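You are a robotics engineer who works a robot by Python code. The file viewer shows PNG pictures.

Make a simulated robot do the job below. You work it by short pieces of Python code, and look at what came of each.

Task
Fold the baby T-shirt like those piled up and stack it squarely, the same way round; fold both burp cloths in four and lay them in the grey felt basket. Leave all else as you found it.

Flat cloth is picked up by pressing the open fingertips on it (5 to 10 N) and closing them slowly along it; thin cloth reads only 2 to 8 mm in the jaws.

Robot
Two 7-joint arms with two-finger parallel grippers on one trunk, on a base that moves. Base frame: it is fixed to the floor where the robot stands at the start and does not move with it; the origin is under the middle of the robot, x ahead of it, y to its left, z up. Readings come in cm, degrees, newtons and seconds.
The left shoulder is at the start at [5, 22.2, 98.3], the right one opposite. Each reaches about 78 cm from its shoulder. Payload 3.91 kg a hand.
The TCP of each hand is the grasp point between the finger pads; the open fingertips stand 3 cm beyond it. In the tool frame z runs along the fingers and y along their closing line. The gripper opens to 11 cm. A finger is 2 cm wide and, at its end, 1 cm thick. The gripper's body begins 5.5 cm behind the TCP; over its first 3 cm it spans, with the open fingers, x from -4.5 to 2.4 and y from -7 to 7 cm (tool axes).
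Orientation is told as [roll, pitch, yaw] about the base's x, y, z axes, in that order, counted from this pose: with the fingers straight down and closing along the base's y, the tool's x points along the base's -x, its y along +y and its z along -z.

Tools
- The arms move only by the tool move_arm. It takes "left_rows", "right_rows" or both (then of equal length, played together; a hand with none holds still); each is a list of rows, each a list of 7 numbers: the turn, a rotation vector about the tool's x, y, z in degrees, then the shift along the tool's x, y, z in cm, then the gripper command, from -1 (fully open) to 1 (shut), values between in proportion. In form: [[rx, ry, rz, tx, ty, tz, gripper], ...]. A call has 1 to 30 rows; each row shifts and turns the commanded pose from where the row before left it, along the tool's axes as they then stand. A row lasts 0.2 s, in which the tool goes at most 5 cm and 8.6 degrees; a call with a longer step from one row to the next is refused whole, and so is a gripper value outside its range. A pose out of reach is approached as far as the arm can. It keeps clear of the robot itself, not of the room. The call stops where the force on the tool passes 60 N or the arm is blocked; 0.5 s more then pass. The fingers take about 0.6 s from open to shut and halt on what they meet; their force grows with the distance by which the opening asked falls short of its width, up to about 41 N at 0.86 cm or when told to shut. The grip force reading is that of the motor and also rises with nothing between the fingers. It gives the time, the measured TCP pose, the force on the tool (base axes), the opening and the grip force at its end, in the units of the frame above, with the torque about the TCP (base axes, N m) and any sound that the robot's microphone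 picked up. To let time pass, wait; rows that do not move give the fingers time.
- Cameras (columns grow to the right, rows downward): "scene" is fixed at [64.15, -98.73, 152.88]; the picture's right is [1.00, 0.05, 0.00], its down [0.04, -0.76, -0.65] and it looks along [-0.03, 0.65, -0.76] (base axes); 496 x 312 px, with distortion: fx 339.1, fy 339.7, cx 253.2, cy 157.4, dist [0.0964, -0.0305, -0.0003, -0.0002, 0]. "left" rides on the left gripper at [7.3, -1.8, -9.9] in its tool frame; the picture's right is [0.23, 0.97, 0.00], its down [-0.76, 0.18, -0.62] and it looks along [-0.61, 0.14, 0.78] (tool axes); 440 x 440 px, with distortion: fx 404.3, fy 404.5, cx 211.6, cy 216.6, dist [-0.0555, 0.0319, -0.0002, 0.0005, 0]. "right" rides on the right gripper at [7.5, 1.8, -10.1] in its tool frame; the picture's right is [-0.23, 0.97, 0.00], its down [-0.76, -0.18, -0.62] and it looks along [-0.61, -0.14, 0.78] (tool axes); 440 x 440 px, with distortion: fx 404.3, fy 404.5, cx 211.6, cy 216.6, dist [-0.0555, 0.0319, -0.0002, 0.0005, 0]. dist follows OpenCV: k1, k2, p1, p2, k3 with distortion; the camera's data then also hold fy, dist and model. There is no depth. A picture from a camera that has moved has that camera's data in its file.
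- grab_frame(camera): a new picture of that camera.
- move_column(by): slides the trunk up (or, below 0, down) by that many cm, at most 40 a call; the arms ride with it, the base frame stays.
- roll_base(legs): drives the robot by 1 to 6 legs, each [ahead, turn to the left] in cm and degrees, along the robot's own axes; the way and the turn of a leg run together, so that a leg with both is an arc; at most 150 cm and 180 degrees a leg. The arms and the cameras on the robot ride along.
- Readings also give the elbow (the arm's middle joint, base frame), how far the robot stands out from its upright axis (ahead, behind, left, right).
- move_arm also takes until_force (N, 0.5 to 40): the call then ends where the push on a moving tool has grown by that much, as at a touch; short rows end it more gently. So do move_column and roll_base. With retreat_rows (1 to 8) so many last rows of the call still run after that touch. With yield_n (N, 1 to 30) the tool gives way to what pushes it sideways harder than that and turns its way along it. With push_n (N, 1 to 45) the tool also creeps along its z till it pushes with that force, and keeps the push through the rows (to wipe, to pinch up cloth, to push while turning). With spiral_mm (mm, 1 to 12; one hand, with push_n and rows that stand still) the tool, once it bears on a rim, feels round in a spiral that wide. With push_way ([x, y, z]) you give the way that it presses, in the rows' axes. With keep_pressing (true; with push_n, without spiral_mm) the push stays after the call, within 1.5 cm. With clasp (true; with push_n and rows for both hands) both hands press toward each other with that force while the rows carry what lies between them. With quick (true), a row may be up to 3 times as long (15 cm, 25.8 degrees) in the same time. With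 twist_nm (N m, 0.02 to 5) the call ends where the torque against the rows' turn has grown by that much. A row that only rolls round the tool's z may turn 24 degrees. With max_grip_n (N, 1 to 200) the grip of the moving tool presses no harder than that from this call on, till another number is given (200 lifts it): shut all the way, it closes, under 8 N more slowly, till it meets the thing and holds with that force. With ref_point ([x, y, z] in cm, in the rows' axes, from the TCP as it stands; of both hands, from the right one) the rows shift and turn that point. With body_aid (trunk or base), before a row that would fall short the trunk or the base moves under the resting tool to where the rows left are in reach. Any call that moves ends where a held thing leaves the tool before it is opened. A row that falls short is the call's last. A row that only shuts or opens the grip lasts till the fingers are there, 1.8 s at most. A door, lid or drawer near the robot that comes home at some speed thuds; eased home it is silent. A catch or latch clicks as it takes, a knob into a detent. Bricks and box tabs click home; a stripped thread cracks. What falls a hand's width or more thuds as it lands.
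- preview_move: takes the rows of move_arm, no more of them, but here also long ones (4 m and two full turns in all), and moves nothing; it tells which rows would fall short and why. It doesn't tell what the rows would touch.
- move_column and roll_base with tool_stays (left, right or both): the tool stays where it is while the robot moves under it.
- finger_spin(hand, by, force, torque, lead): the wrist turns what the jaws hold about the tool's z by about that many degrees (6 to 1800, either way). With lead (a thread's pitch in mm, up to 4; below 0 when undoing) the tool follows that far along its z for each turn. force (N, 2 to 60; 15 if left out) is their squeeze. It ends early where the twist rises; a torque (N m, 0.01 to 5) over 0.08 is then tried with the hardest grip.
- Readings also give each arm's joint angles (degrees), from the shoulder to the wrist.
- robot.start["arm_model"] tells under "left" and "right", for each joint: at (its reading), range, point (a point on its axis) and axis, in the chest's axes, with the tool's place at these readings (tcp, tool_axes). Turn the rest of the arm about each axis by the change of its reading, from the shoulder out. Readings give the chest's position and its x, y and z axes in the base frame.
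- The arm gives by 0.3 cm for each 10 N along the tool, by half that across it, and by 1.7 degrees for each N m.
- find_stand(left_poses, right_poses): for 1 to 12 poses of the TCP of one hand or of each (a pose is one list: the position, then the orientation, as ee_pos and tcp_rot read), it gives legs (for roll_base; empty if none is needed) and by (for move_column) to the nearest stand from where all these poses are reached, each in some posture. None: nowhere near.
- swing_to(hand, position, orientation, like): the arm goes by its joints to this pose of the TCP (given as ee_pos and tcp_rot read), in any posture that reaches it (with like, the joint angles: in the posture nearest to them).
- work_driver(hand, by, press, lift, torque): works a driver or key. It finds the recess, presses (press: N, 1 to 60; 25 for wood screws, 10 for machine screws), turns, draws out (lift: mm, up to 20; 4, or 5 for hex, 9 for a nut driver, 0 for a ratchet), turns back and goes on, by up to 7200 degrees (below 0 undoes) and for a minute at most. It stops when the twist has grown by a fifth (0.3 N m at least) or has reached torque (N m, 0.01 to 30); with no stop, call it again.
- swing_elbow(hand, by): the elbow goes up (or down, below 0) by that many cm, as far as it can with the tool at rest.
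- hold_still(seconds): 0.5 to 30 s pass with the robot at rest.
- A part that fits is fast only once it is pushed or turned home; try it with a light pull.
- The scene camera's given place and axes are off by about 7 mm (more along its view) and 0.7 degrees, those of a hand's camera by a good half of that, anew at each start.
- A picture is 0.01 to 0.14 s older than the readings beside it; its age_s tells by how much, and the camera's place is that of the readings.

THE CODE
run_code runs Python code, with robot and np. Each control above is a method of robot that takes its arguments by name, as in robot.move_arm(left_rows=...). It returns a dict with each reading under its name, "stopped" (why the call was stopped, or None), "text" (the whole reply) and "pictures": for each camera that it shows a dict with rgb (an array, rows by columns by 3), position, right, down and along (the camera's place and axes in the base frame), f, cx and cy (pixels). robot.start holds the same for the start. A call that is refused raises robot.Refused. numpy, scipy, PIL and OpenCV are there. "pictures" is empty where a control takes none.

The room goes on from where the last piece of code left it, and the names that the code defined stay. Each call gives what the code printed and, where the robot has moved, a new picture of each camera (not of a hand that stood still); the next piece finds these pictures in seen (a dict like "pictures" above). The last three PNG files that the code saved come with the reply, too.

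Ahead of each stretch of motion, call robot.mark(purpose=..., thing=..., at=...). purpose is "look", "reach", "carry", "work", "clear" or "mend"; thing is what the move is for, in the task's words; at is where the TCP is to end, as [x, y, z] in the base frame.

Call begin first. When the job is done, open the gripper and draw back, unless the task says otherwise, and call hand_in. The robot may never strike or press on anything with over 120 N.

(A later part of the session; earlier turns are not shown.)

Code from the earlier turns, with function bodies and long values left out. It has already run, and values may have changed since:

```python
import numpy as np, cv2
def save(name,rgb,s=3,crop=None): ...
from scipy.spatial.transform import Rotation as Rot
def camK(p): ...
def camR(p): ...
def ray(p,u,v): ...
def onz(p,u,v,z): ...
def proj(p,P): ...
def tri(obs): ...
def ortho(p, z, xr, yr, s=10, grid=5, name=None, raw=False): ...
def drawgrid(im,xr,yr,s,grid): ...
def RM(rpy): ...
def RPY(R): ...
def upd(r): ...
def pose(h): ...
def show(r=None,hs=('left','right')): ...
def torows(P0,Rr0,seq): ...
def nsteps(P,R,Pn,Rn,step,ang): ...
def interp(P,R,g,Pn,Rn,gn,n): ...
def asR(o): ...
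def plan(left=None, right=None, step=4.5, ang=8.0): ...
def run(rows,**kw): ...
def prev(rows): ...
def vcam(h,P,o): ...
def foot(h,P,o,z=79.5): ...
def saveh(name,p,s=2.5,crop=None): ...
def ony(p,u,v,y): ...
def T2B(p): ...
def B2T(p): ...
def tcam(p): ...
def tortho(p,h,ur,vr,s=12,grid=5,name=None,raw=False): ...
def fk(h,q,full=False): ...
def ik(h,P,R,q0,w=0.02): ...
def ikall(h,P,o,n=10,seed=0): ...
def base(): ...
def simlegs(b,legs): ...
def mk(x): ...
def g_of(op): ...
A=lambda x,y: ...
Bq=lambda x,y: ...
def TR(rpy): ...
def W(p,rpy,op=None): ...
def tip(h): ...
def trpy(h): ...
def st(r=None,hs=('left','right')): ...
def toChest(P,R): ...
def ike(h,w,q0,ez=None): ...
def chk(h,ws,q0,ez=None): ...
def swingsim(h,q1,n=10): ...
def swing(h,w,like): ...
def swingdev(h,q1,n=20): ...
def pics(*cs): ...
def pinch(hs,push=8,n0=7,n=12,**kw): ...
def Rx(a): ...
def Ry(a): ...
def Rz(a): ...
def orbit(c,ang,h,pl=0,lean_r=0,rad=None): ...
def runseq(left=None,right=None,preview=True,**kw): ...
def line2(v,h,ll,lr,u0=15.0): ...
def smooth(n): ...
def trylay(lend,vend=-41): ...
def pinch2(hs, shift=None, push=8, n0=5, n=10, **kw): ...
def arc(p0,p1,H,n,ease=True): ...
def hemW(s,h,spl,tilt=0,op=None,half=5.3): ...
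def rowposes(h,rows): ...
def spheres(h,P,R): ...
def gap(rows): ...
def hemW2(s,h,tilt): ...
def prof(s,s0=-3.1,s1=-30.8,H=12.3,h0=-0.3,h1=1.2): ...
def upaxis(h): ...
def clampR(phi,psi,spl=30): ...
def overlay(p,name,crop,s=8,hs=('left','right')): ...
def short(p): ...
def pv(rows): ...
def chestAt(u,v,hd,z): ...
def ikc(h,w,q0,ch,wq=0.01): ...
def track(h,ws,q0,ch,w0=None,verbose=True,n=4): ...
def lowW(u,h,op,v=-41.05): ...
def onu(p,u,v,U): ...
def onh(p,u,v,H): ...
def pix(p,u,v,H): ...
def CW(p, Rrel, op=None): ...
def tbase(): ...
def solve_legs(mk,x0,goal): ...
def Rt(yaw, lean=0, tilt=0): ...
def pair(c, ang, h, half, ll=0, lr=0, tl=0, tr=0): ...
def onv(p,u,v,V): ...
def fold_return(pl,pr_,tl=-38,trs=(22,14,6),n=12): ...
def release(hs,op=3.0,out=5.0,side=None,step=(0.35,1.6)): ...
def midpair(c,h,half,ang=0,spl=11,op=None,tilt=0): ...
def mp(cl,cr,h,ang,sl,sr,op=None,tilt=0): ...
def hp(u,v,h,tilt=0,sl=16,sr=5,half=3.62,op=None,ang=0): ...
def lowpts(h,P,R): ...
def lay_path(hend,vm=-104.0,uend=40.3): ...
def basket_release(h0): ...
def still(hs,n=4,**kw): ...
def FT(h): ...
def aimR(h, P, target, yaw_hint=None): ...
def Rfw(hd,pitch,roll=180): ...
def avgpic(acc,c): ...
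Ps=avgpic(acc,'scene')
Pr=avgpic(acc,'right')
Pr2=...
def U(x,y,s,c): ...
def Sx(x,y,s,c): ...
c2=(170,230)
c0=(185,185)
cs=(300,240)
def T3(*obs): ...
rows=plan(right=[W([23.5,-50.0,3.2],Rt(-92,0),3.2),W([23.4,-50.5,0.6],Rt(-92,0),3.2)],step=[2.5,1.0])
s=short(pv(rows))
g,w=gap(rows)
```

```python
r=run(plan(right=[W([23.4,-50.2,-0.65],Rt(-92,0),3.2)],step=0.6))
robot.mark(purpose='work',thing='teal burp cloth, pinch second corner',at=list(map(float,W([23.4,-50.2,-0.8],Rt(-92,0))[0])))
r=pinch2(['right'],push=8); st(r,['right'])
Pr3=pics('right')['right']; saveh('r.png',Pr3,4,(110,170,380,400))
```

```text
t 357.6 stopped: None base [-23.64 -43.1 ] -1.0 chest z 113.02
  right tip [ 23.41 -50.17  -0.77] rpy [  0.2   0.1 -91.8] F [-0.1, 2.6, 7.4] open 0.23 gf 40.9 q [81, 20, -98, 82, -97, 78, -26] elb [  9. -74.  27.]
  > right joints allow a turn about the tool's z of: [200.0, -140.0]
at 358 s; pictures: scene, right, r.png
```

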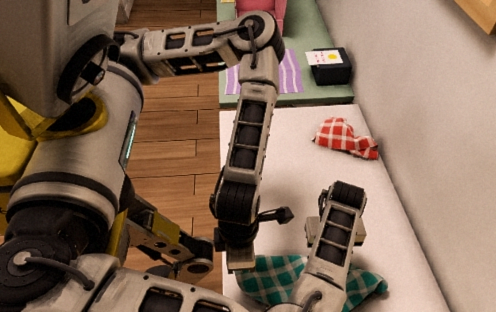

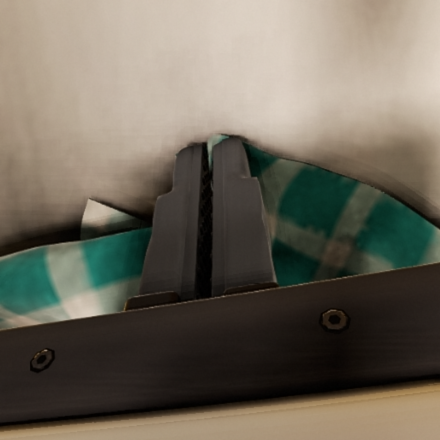

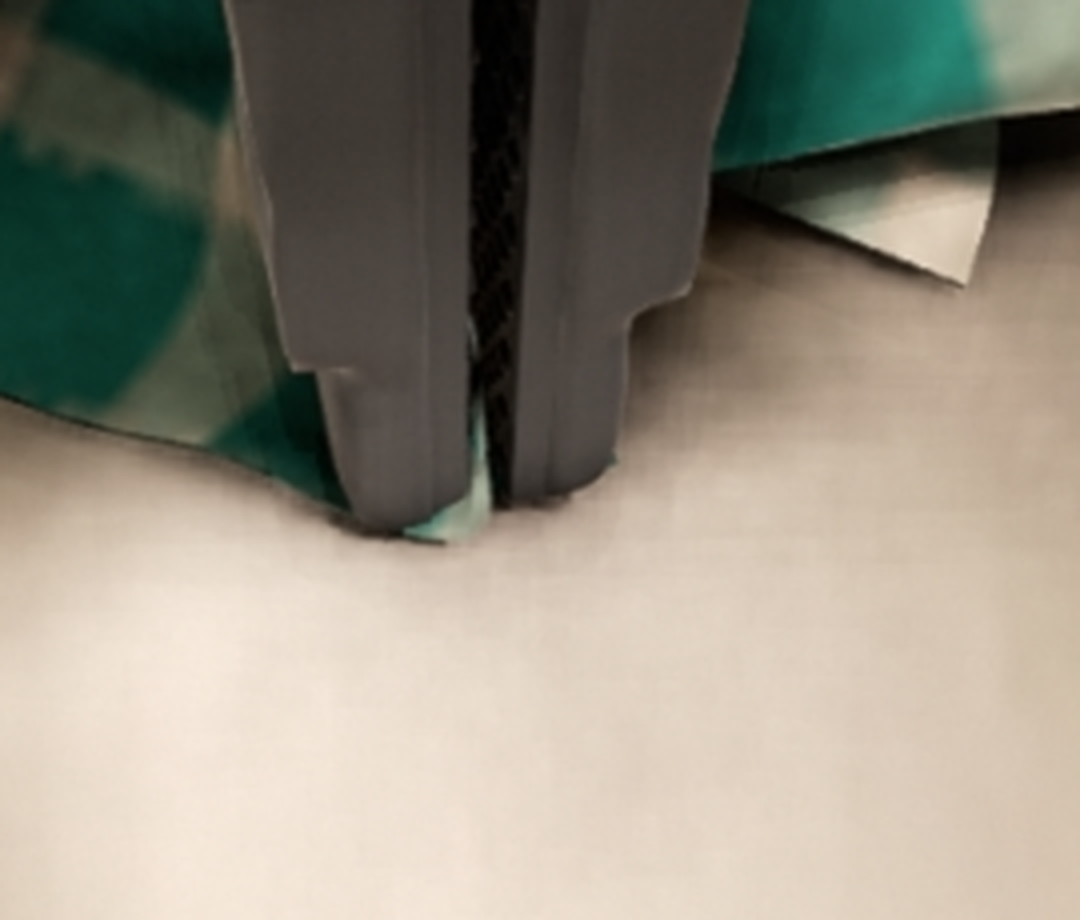

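```python
Lw=[W([4,-53.5,10],Rt(180)),W([4,-52,22],Rt(180))]
Rw=[W([24.5,-50,7],Rt(-115,0)),W([26.5,-50.5,21],Rt(-172,4))]
rows=plan(left=Lw,right=Rw,step=[1.8,2.5]); s=short(pv(rows)); g,w=gap(rows); print(s)
rows2=plan(left=Lw+[W([4,-52,32],Rt(180))],right=Rw+[W([32,-52,32],Rt(-180,8))],step=4); print(short(pv(rows2))); gap(rows2)
if s=='OK' and g>1.2:
    robot.mark(purpose='work',thing='teal burp cloth, lift by two corners',at=list(map(float,Rw[-1][0])))
    r=run(rows); st(r)
    P=pics(); saveh('l.png',P['left'],2); saveh('r.png',P['right'],2); save('s.png',P['scene']['rgb'],4,(180,130,420,312))
```

```text
hand gap 3.6 (row 1), wall 8.5
OK
OK
hand gap 3.8 (row 1), wall 4.2
t 360.7 stopped: None base [-23.65 -43.1 ] -1.0 chest z 113.02
  left tip [  4.05 -52.01  21.94] rpy [  -0.3   -0.2 -179.9] F [-1.1, 0.8, -2.2] open 0.16 gf 41.2 q [120, 0, -93, 101, -60, 82, 99] elb [  7. -24.  47.]
  right tip [ 26.6  -50.46  20.61] rpy [   0.6    3.8 -172.1] F [-1.6, 1.2, -1.9] open 0.23 gf 40.7 q [101, 19, -86, 78, -85, 97, 50] elb [  9. -74.  38.]
  > left joints allow a turn about the tool's z of: [280.0, -110.0]
  > right joints allow a turn about the tool's z of: [120.0, -220.0]
at 361 s; pictures: scene, right, left, l.png, r.png, s.png
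```

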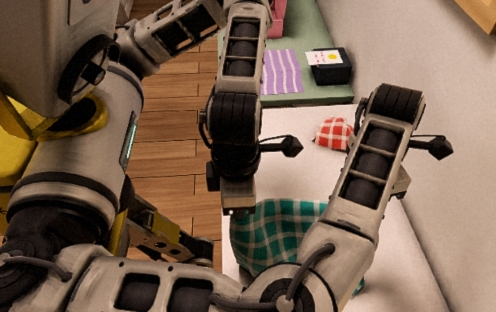

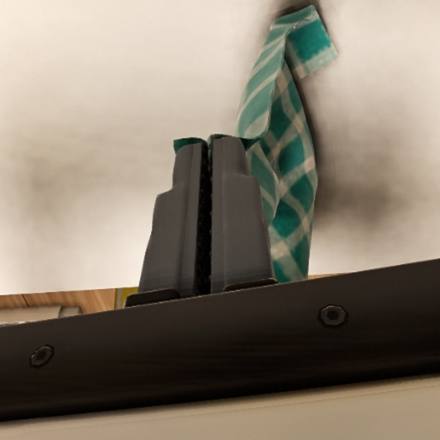

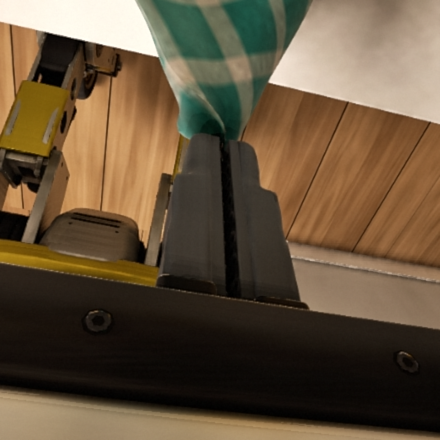

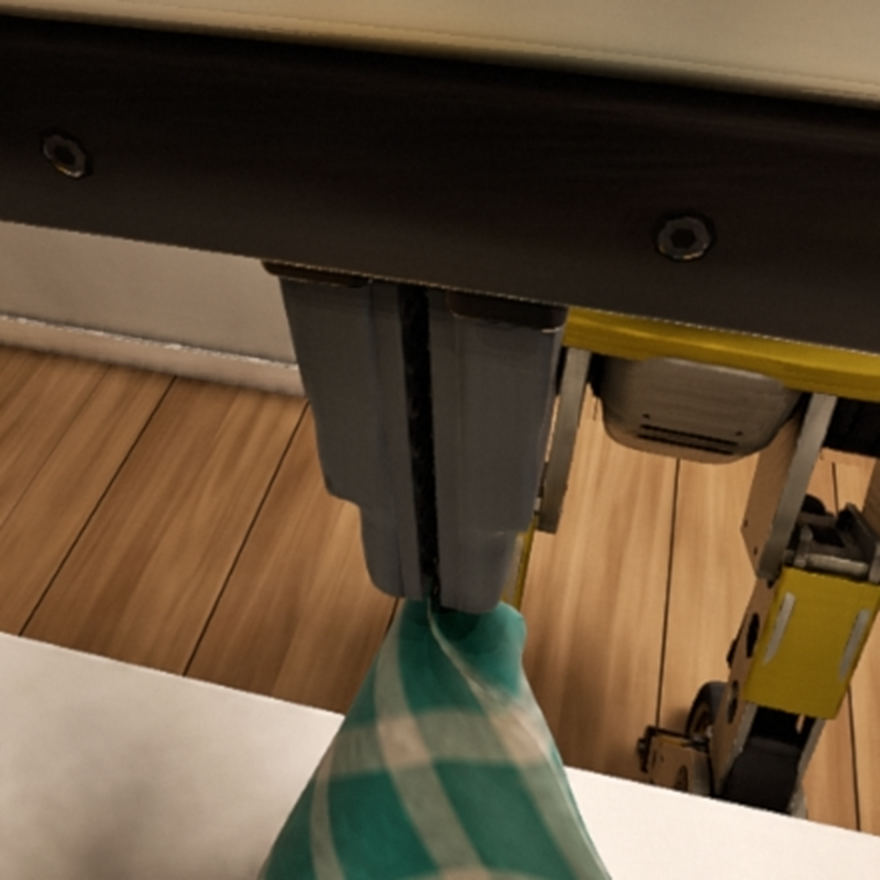

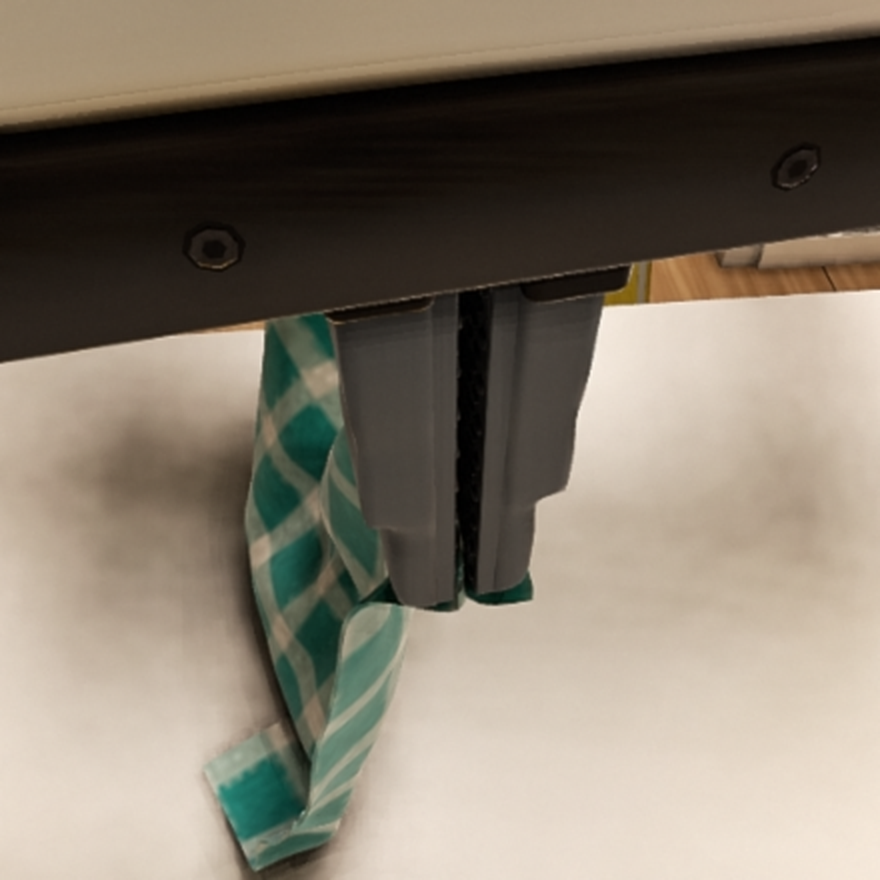

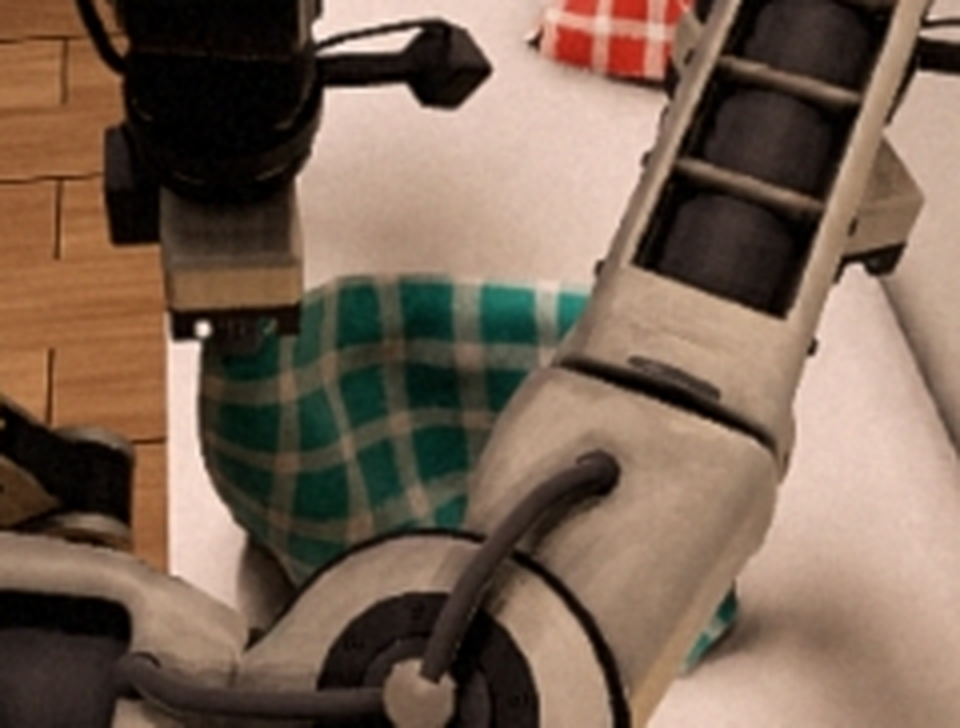

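```python
Lw=[W([4,-52,33],Rt(180))]; Rw=[W([31.5,-52,33],Rt(-180,6))]
rows=plan(left=Lw,right=Rw,step=2.0); s=short(pv(rows)); g,w=gap(rows); print(s)
if s=='OK' and g>1.2:
    robot.mark(purpose='work',thing='teal burp cloth, let it hang open',at=list(map(float,Rw[-1][0])))
    r=run(rows); st(r)
    P=pics(); saveh('l.png',P['left'],2); saveh('r.png',P['right'],2); save('s.png',P['scene']['rgb'],4,(180,130,420,312))
```

```text
hand gap 6.7 (row 1), wall 4.2
OK
t 363.1 stopped: None base [-23.65 -43.1 ] -1.0 chest z 113.02
  left tip [  4.02 -51.99  32.98] rpy [  0.1  -0.2 179.6] F [-0.5, -0.6, -1.6] open 0.2 gf 41.1 q [128, 0, -84, 88, -51, 96, 93] elb [  4. -23.  51.]
  right tip [ 31.46 -52.08  32.9 ] rpy [  -0.2    5.9 -179.9] F [-1.1, -0.2, 0.4] open 0.23 gf 41.7 q [113, 8, -84, 47, -83, 107, 40] elb [  8. -68.  44.]
  > left joints allow a turn about the tool's z of: [270.0, -110.0]
  > right joints allow a turn about the tool's z of: [130.0, -210.0]
at 363 s; pictures: scene, right, left, l.png, r.png, s.png
```

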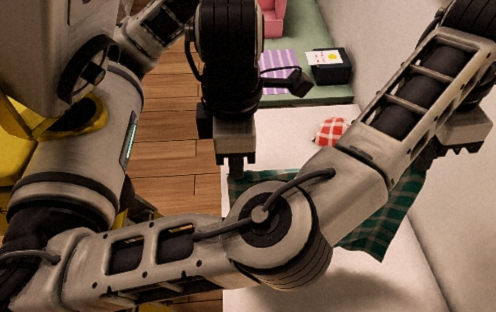

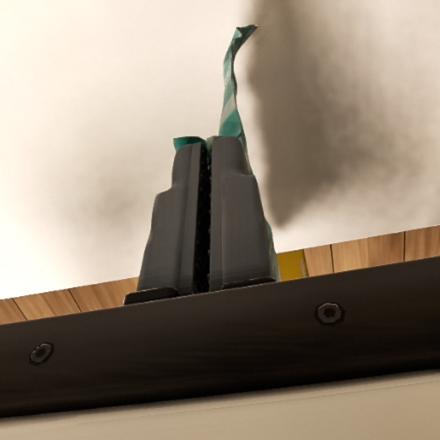

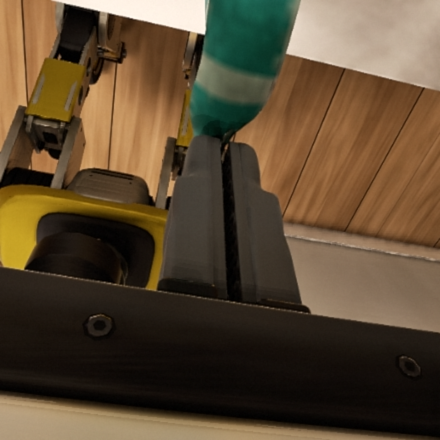

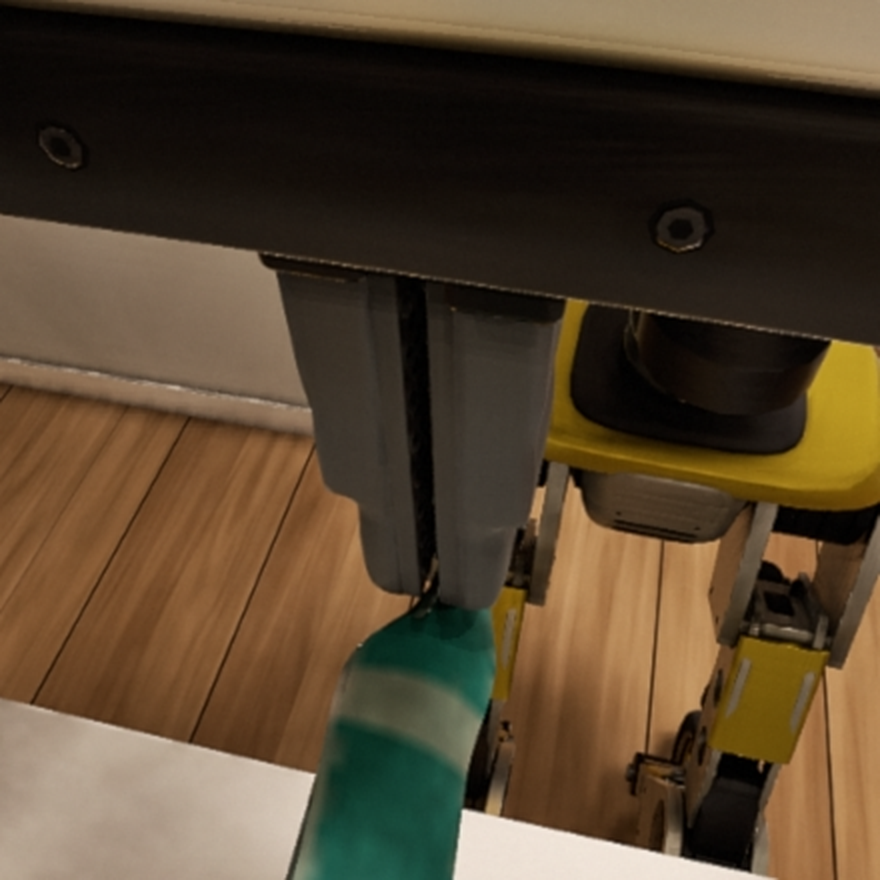

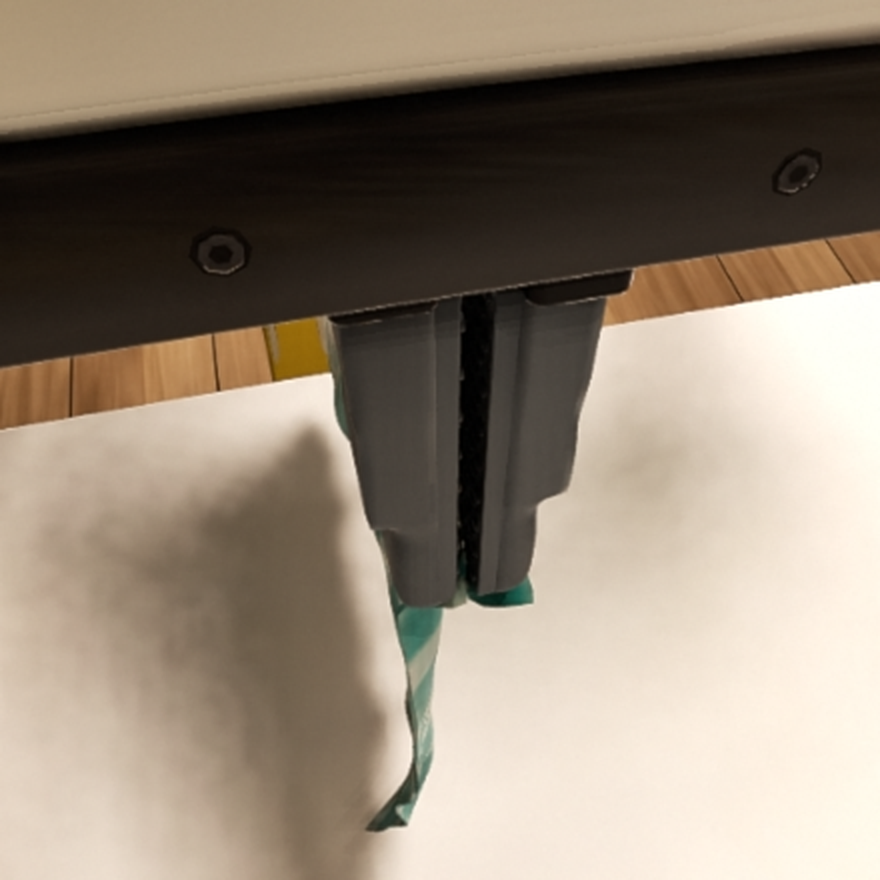

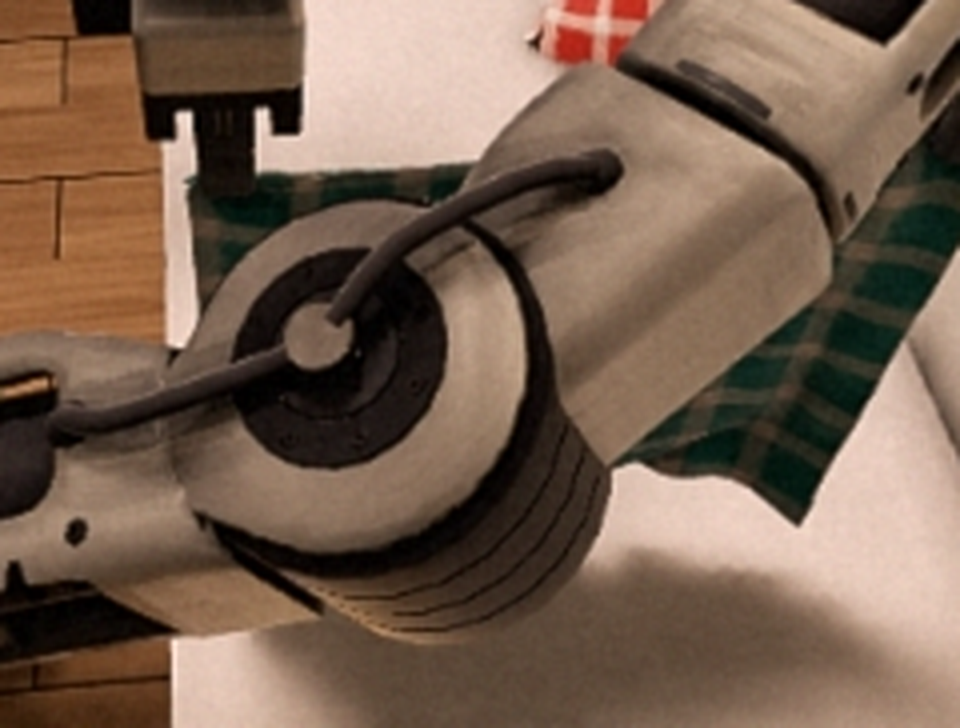

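```python
acc=[pics('scene','right') for _ in range(6)]; Ps=avgpic(acc,'scene');Pr=avgpic(acc,'right')
print('D',T3((Pr,*U(368,828,2,(0,0))),(Ps,*Sx(800,525,4,(180,130)))))
save('s.png',np.clip(Ps['rgb']*1.5,0,255),9,(320,160,440,275)); saveh('r.png',Pr,7,(150,280,270,430))
```

```text
D (array([ 31.71, -55.56,   6.73]), [0.23, 0.23])
at 365 s; pictures: s.png, r.png
```

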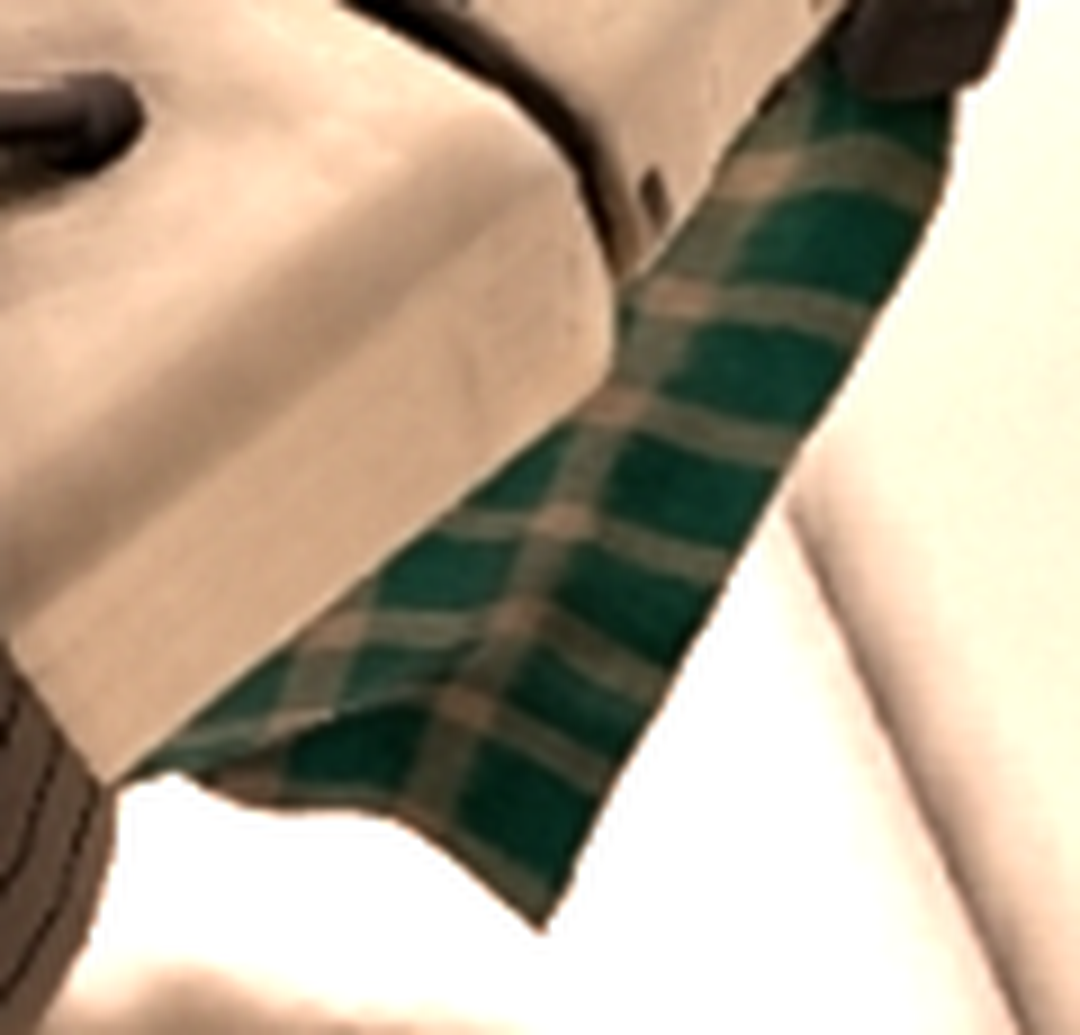

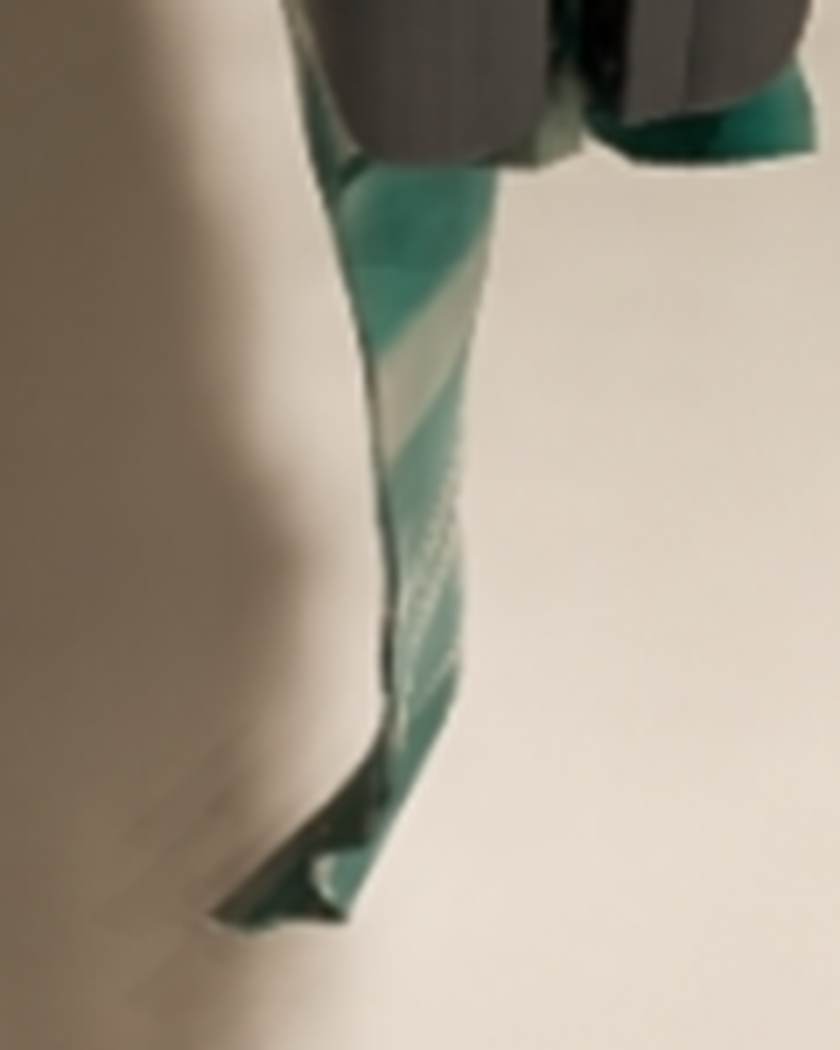

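```python
def lay_half(v0,uL,uR,RL,RR_of,h0=27.3,h1=11.8,dv=-18.5,n=9):
    Lw=[];Rw=[]
    for s in np.arange(1,n+1)/n:
        v=v0+dv*s; h=h0+(h1-h0)*s**1.2
        Lw.append(W([uL,v,h],RL(s))); Rw.append(W([uR,v,h],RR_of(s)))
    return Lw,Rw
for v0,ln in [(-33,14),(-35,12),(-37,10)]:
    A=([W([4,v0,27.3],Rt(180))],[W([31.6,v0,27.3],Rt(-180,ln))])
    B=lay_half(v0,4,31.6,lambda s:Rt(180),lambda s:Rt(-180,ln+(3-ln)*s))
    rows=plan(left=A[0]+B[0]+[W([4,v0-8,0],Rt(180))],right=A[1]+B[1]+[W([31.6,v0-8,0],Rt(-180,0))],step=3.5)
    print(v0,len(rows['left_rows']),short(pv(rows))); gap(rows)
```

```text
-33 20 OK
hand gap 7.9 (row 6), wall 2.6
-35 20 OK
hand gap 8.6 (row 6), wall 2.6
-37 19 OK
hand gap 9.3 (row 5), wall 2.6
at 365 s; pictures: scene
```

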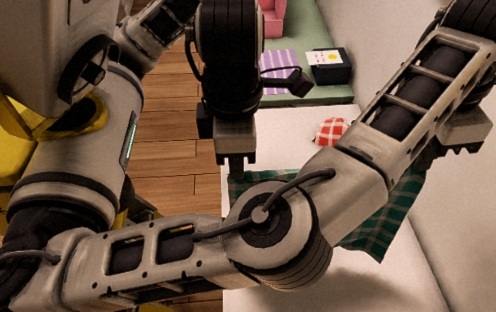

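```python
v0=-33.5; ln=12
l0,r0=tip('left'),tip('right')
Lw=[];Rw=[]
for s in smooth(9):
    Lw.append(W([4,-52+(v0+52)*s,33-5.2*s],Rt(180))); Rw.append(W([31.6,-52+(v0+52)*s,33-5.2*s],Rt(-180,6+(ln-6)*s)))
B=lay_half(v0,4,31.6,lambda s:Rt(180),lambda s:Rt(-180,ln+(3-ln)*s),h0=27.5)
robot.mark(purpose='work',thing='teal burp cloth, lay lower half for the first fold',at=list(map(float,B[0][-1][0])))
r=runseq(Lw+B[0],Rw+B[1]); st(r)
P=pics(); saveh('l.png',P['left'],2); saveh('r.png',P['right'],2); save('s.png',P['scene']['rgb'],4,(180,130,420,312))
```

```text
18 rows: right hand would fall short: row 8 (row 8: joint 2 at its end (1 is at the shoulder); short by 0.7 cm and 0.0 degrees; another posture of the arm reaches the last pose; with body_aid the robot looks for a place from which the rows are in reach)
t 363.1 stopped: None base [-23.65 -43.1 ] -1.0 chest z 113.02
  left tip [  4.02 -51.99  32.98] rpy [  0.1  -0.2 179.6] F [-0.5, -0.6, -1.6] open 0.2 gf 41.1 q [128, 0, -84, 88, -51, 96, 93] elb [  4. -23.  51.]
  right tip [ 31.46 -52.08  32.9 ] rpy [  -0.2    5.9 -179.9] F [-1.1, -0.2, 0.4] open 0.23 gf 41.7 q [113, 8, -84, 47, -83, 107, 40] elb [  8. -68.  44.]
at 365 s; pictures: scene, l.png, r.png, s.png
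```

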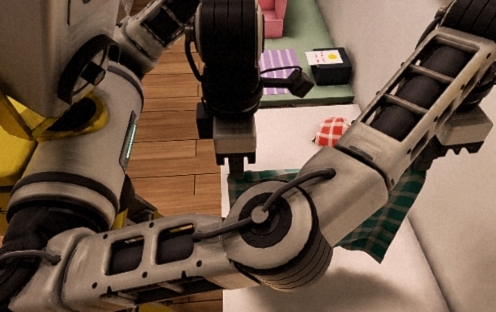

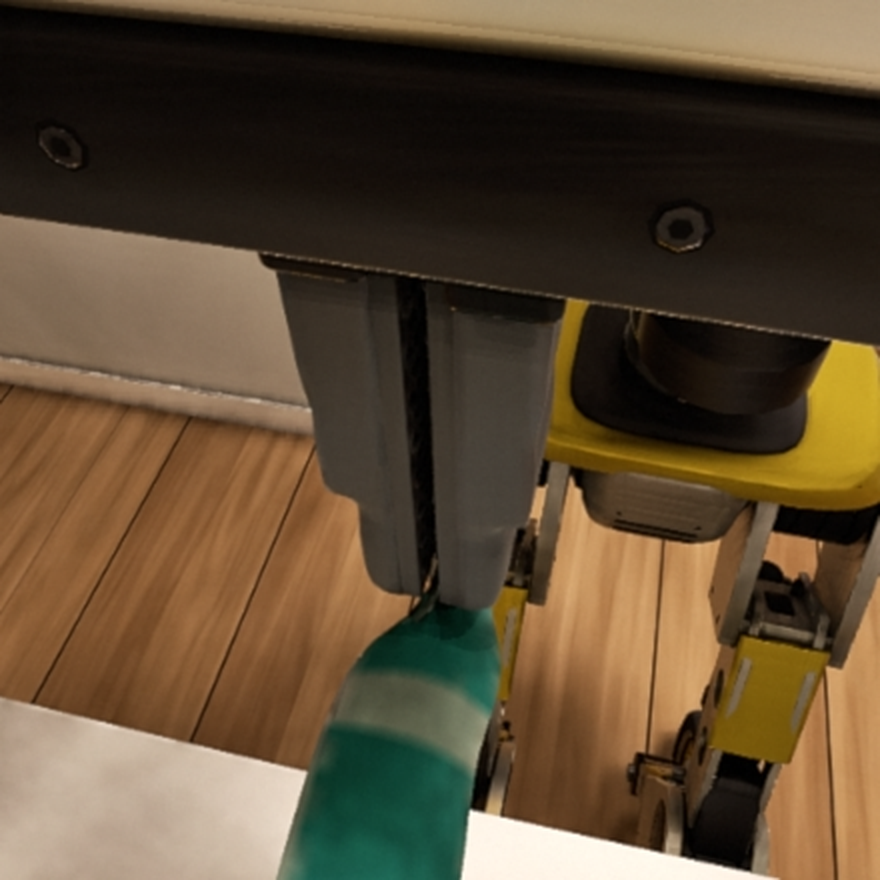

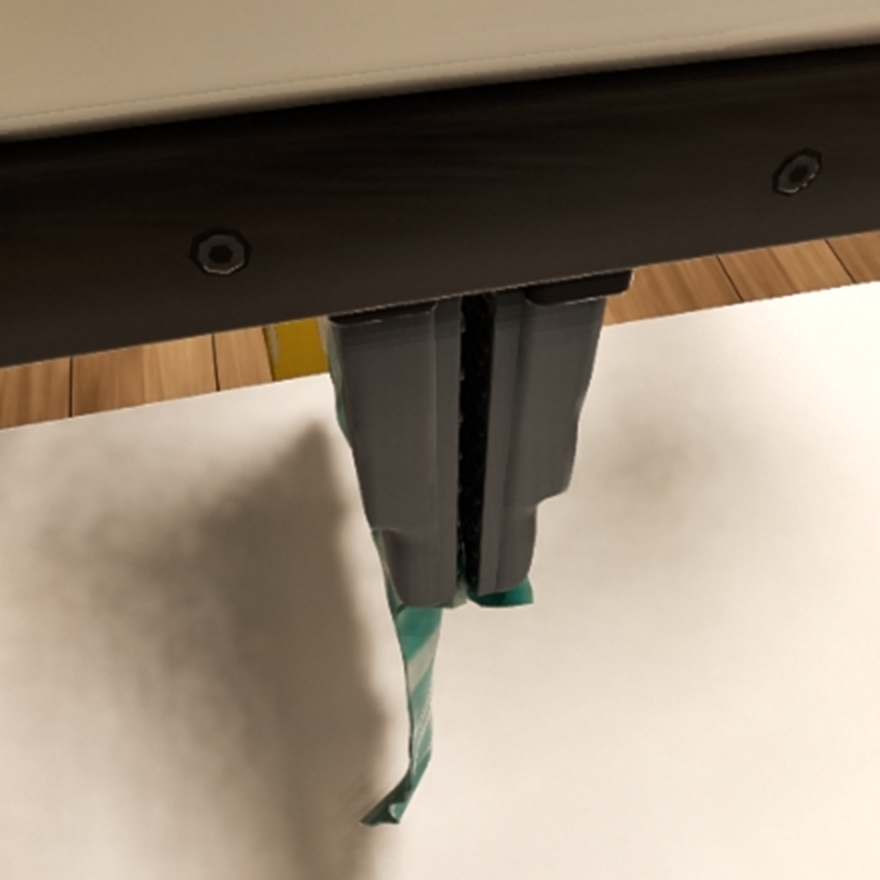

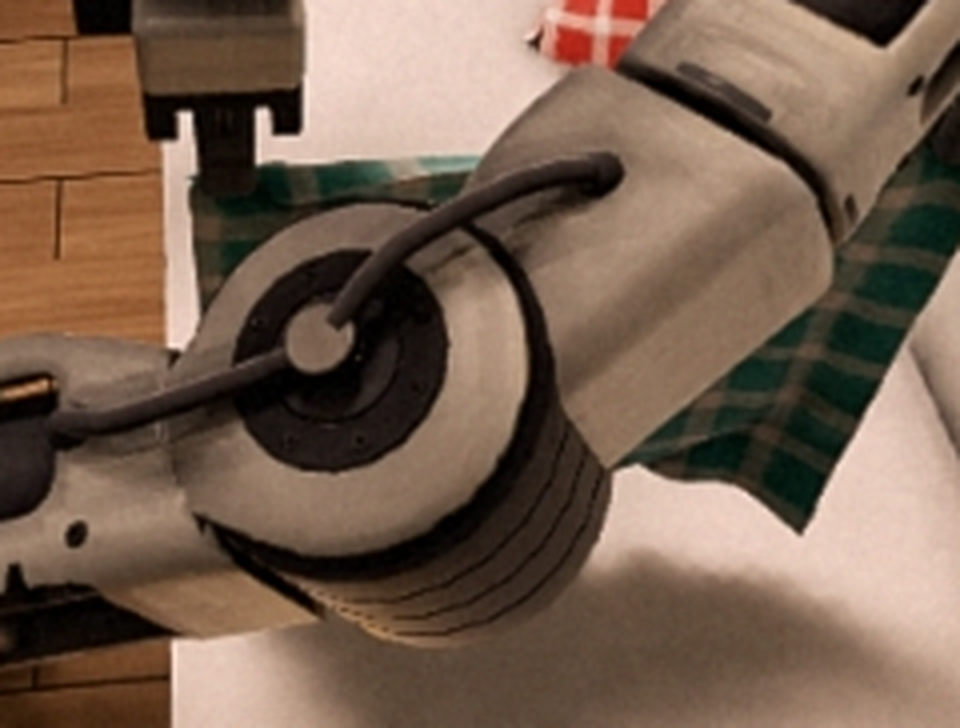

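```python
for v0,ln in[(-35,13),(-36,13)]:
    Lw=[];Rw=[]
    for s in smooth(8):
        Lw.append(W([4,-52+(v0+52)*s,33-5.2*s],Rt(180))); Rw.append(W([31.6,-52+(v0+52)*s,33-5.2*s],Rt(-180,6+(ln-6)*s)))
    B=lay_half(v0,4,31.6,lambda s:Rt(180),lambda s:Rt(-180,ln+(3-ln)*s),h0=27.5)
    robot.mark(purpose='work',thing='teal burp cloth, lay lower half for the first fold',at=list(map(float,B[0][-1][0])))
    r=runseq(Lw+B[0],Rw+B[1])
    if r: break
st(r)
P=pics(); saveh('l.png',P['left'],2); saveh('r.png',P['right'],2); save('s.png',P['scene']['rgb'],4,(180,130,420,312))
```

```text
17 rows: every row is in reach
t 369.2 stopped: None base [-23.65 -43.09] -1.0 chest z 112.91
  left tip [  4.14 -53.56  11.85] rpy [   0.     0.3 -179.8] F [-1.5, -0.7, -1.5] open 0.16 gf 40.7 q [110, -5, -101, 102, -73, 74, 105] elb [  9. -26.  41.]
  right tip [ 31.61 -53.48  11.79] rpy [   0.     3.2 -179.9] F [0.5, -1.1, -0.8] open 0.23 gf 40.7 q [93, 18, -92, 66, -90, 88, 47] elb [  9. -73.  33.]
  > left joints allow a turn about the tool's z of: [280.0, -90.0]
  > right joints allow a turn about the tool's z of: [120.0, -210.0]
at 369 s; pictures: scene, right, left, l.png, r.png, s.png
```

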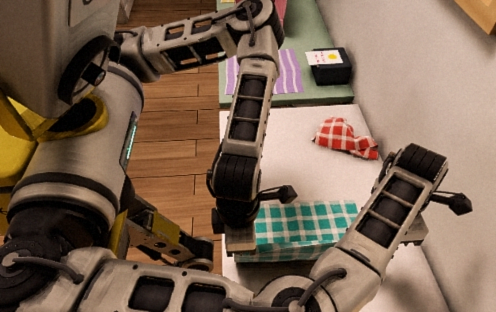

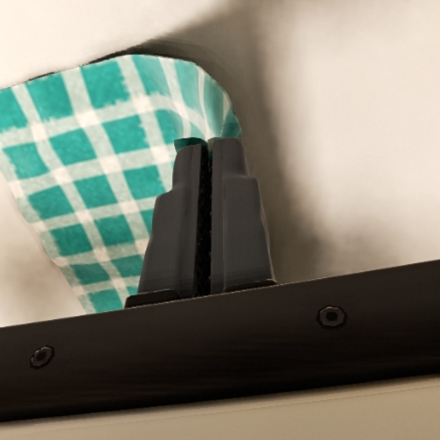

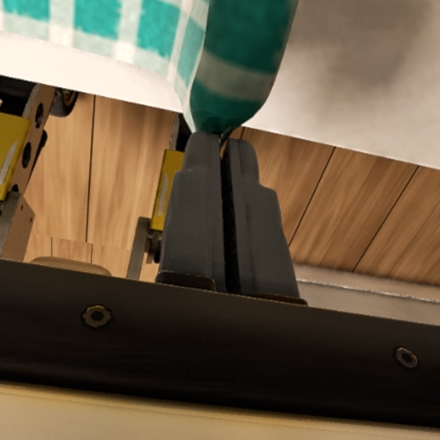

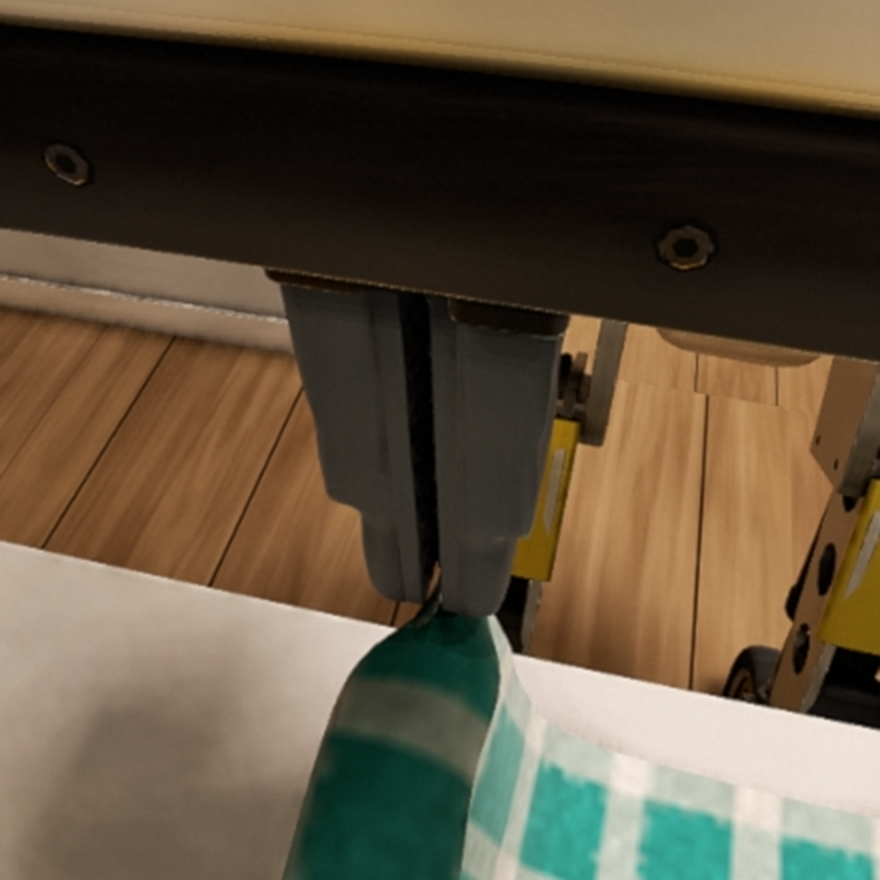

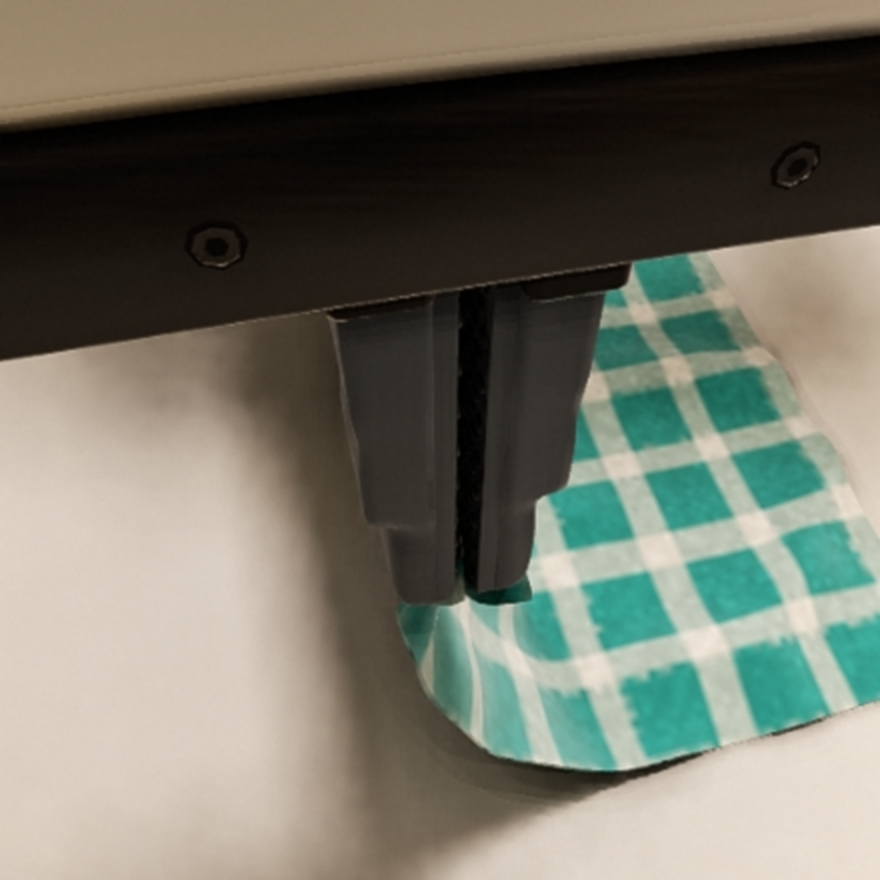

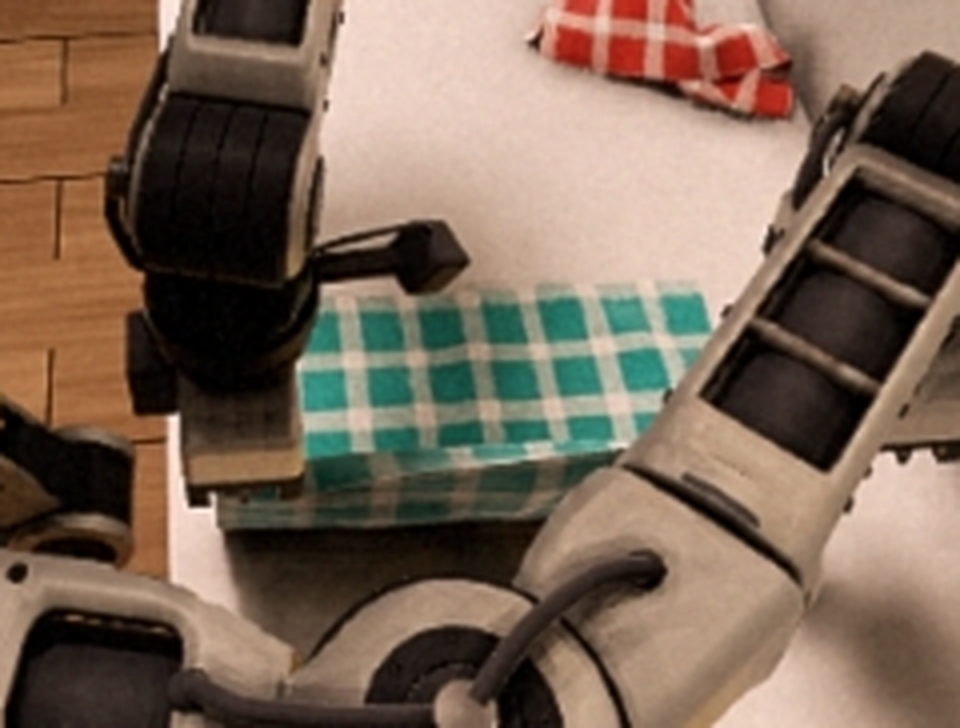

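```python
tortho(P['right'],-0.8,(0,38),(-60,-34),25,2,'o1.png'); tortho(P['scene'],-0.8,(0,38),(-60,-34),25,2,'o2.png'); tortho(P['left'],-0.8,(0,12),(-60,-34),25,2,'o3.png')
```

```text
at 369 s; pictures: o1.png, o2.png, o3.png
```

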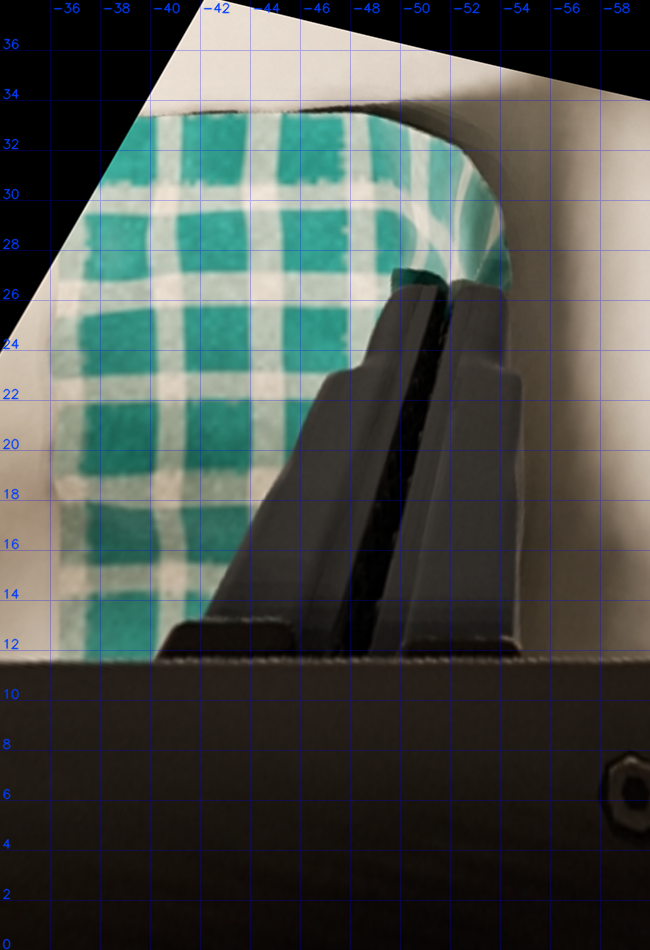

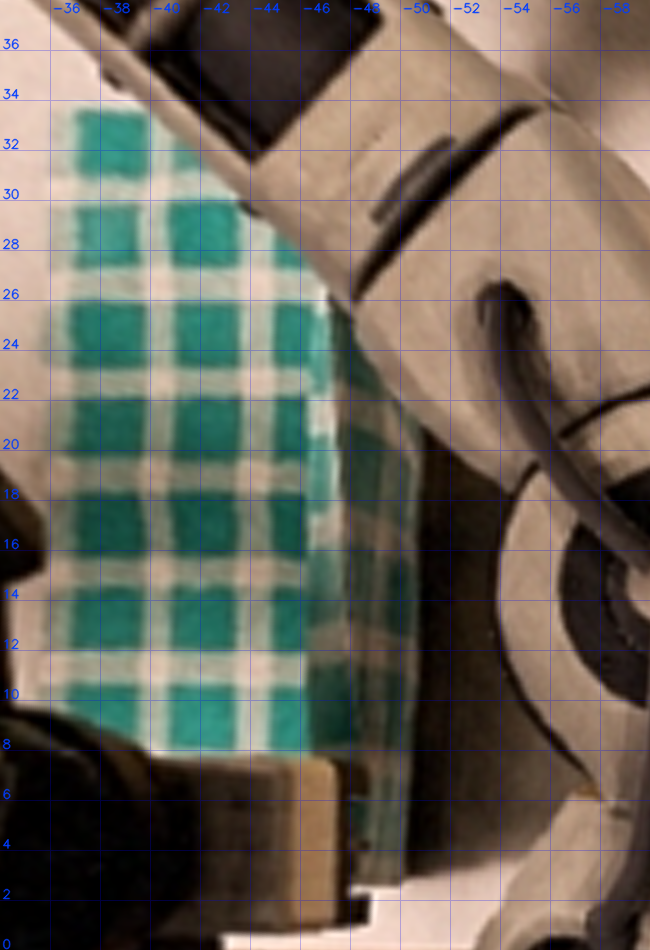

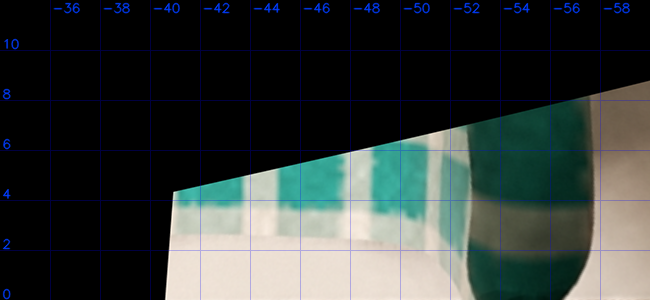

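```python
def fold_back(pl,pr,RL1,RR1,n=12,bump=1.2):
    l0,r0=tip('left'),tip('right'); RL0,RR0=pose('left')[1],pose('right')[1]
    sl=lambda A,B,s:A@Rot.from_rotvec(Rot.from_matrix(A.T@B).as_rotvec()*s).as_matrix()
    Lw=[];Rw=[]
    for s in (0.5*smooth(n)+0.5*np.arange(1,n+1)/n):
        b=np.array([0,0,bump*np.sin(np.pi*s)])
        Lw.append(W(l0+(np.array(pl)-l0)*s+b,sl(RL0,RL1,s))); Rw.append(W(r0+(np.array(pr)-r0)*s+b,sl(RR0,RR1,s)))
    return runseq(Lw,Rw)
robot.mark(purpose='work',thing='teal burp cloth, first fold',at=list(map(float,W([4.8,-40.1,0.6],Rt(180))[0])))
r=fold_back([4.8,-40.1,0.6],[32.4,-40.3,0.6],Rt(180),Rt(-180)); st(r)
P=pics(); saveh('l.png',P['left'],2); saveh('r.png',P['right'],2); save('s.png',P['scene']['rgb'],4,(180,130,420,312))
```

```text
12 rows: every row is in reach
t 372.2 stopped: None base [-23.64 -43.1 ] -1.0 chest z 112.8
  left tip [  4.73 -40.05   0.62] rpy [   0.    -0.1 -179.7] F [-1.2, -0.7, 0.4] open 0.16 gf 41.1 q [102, 14, -121, 123, -95, 60, 107] elb [ 10. -16.  37.]
  right tip [ 32.39 -40.28   0.64] rpy [  0.    0.1 180. ] F [-2.3, 0.2, -0.9] open 0.23 gf 41.1 q [81, -16, -94, 21, -92, 81, 36] elb [  8. -56.  27.]
  > left joints allow a turn about the tool's z of: [280.0, -70.0]
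  > right joints allow a turn about the tool's z of: [140.0, -200.0]
at 372 s; pictures: scene, right, left, l.png, r.png, s.png
```

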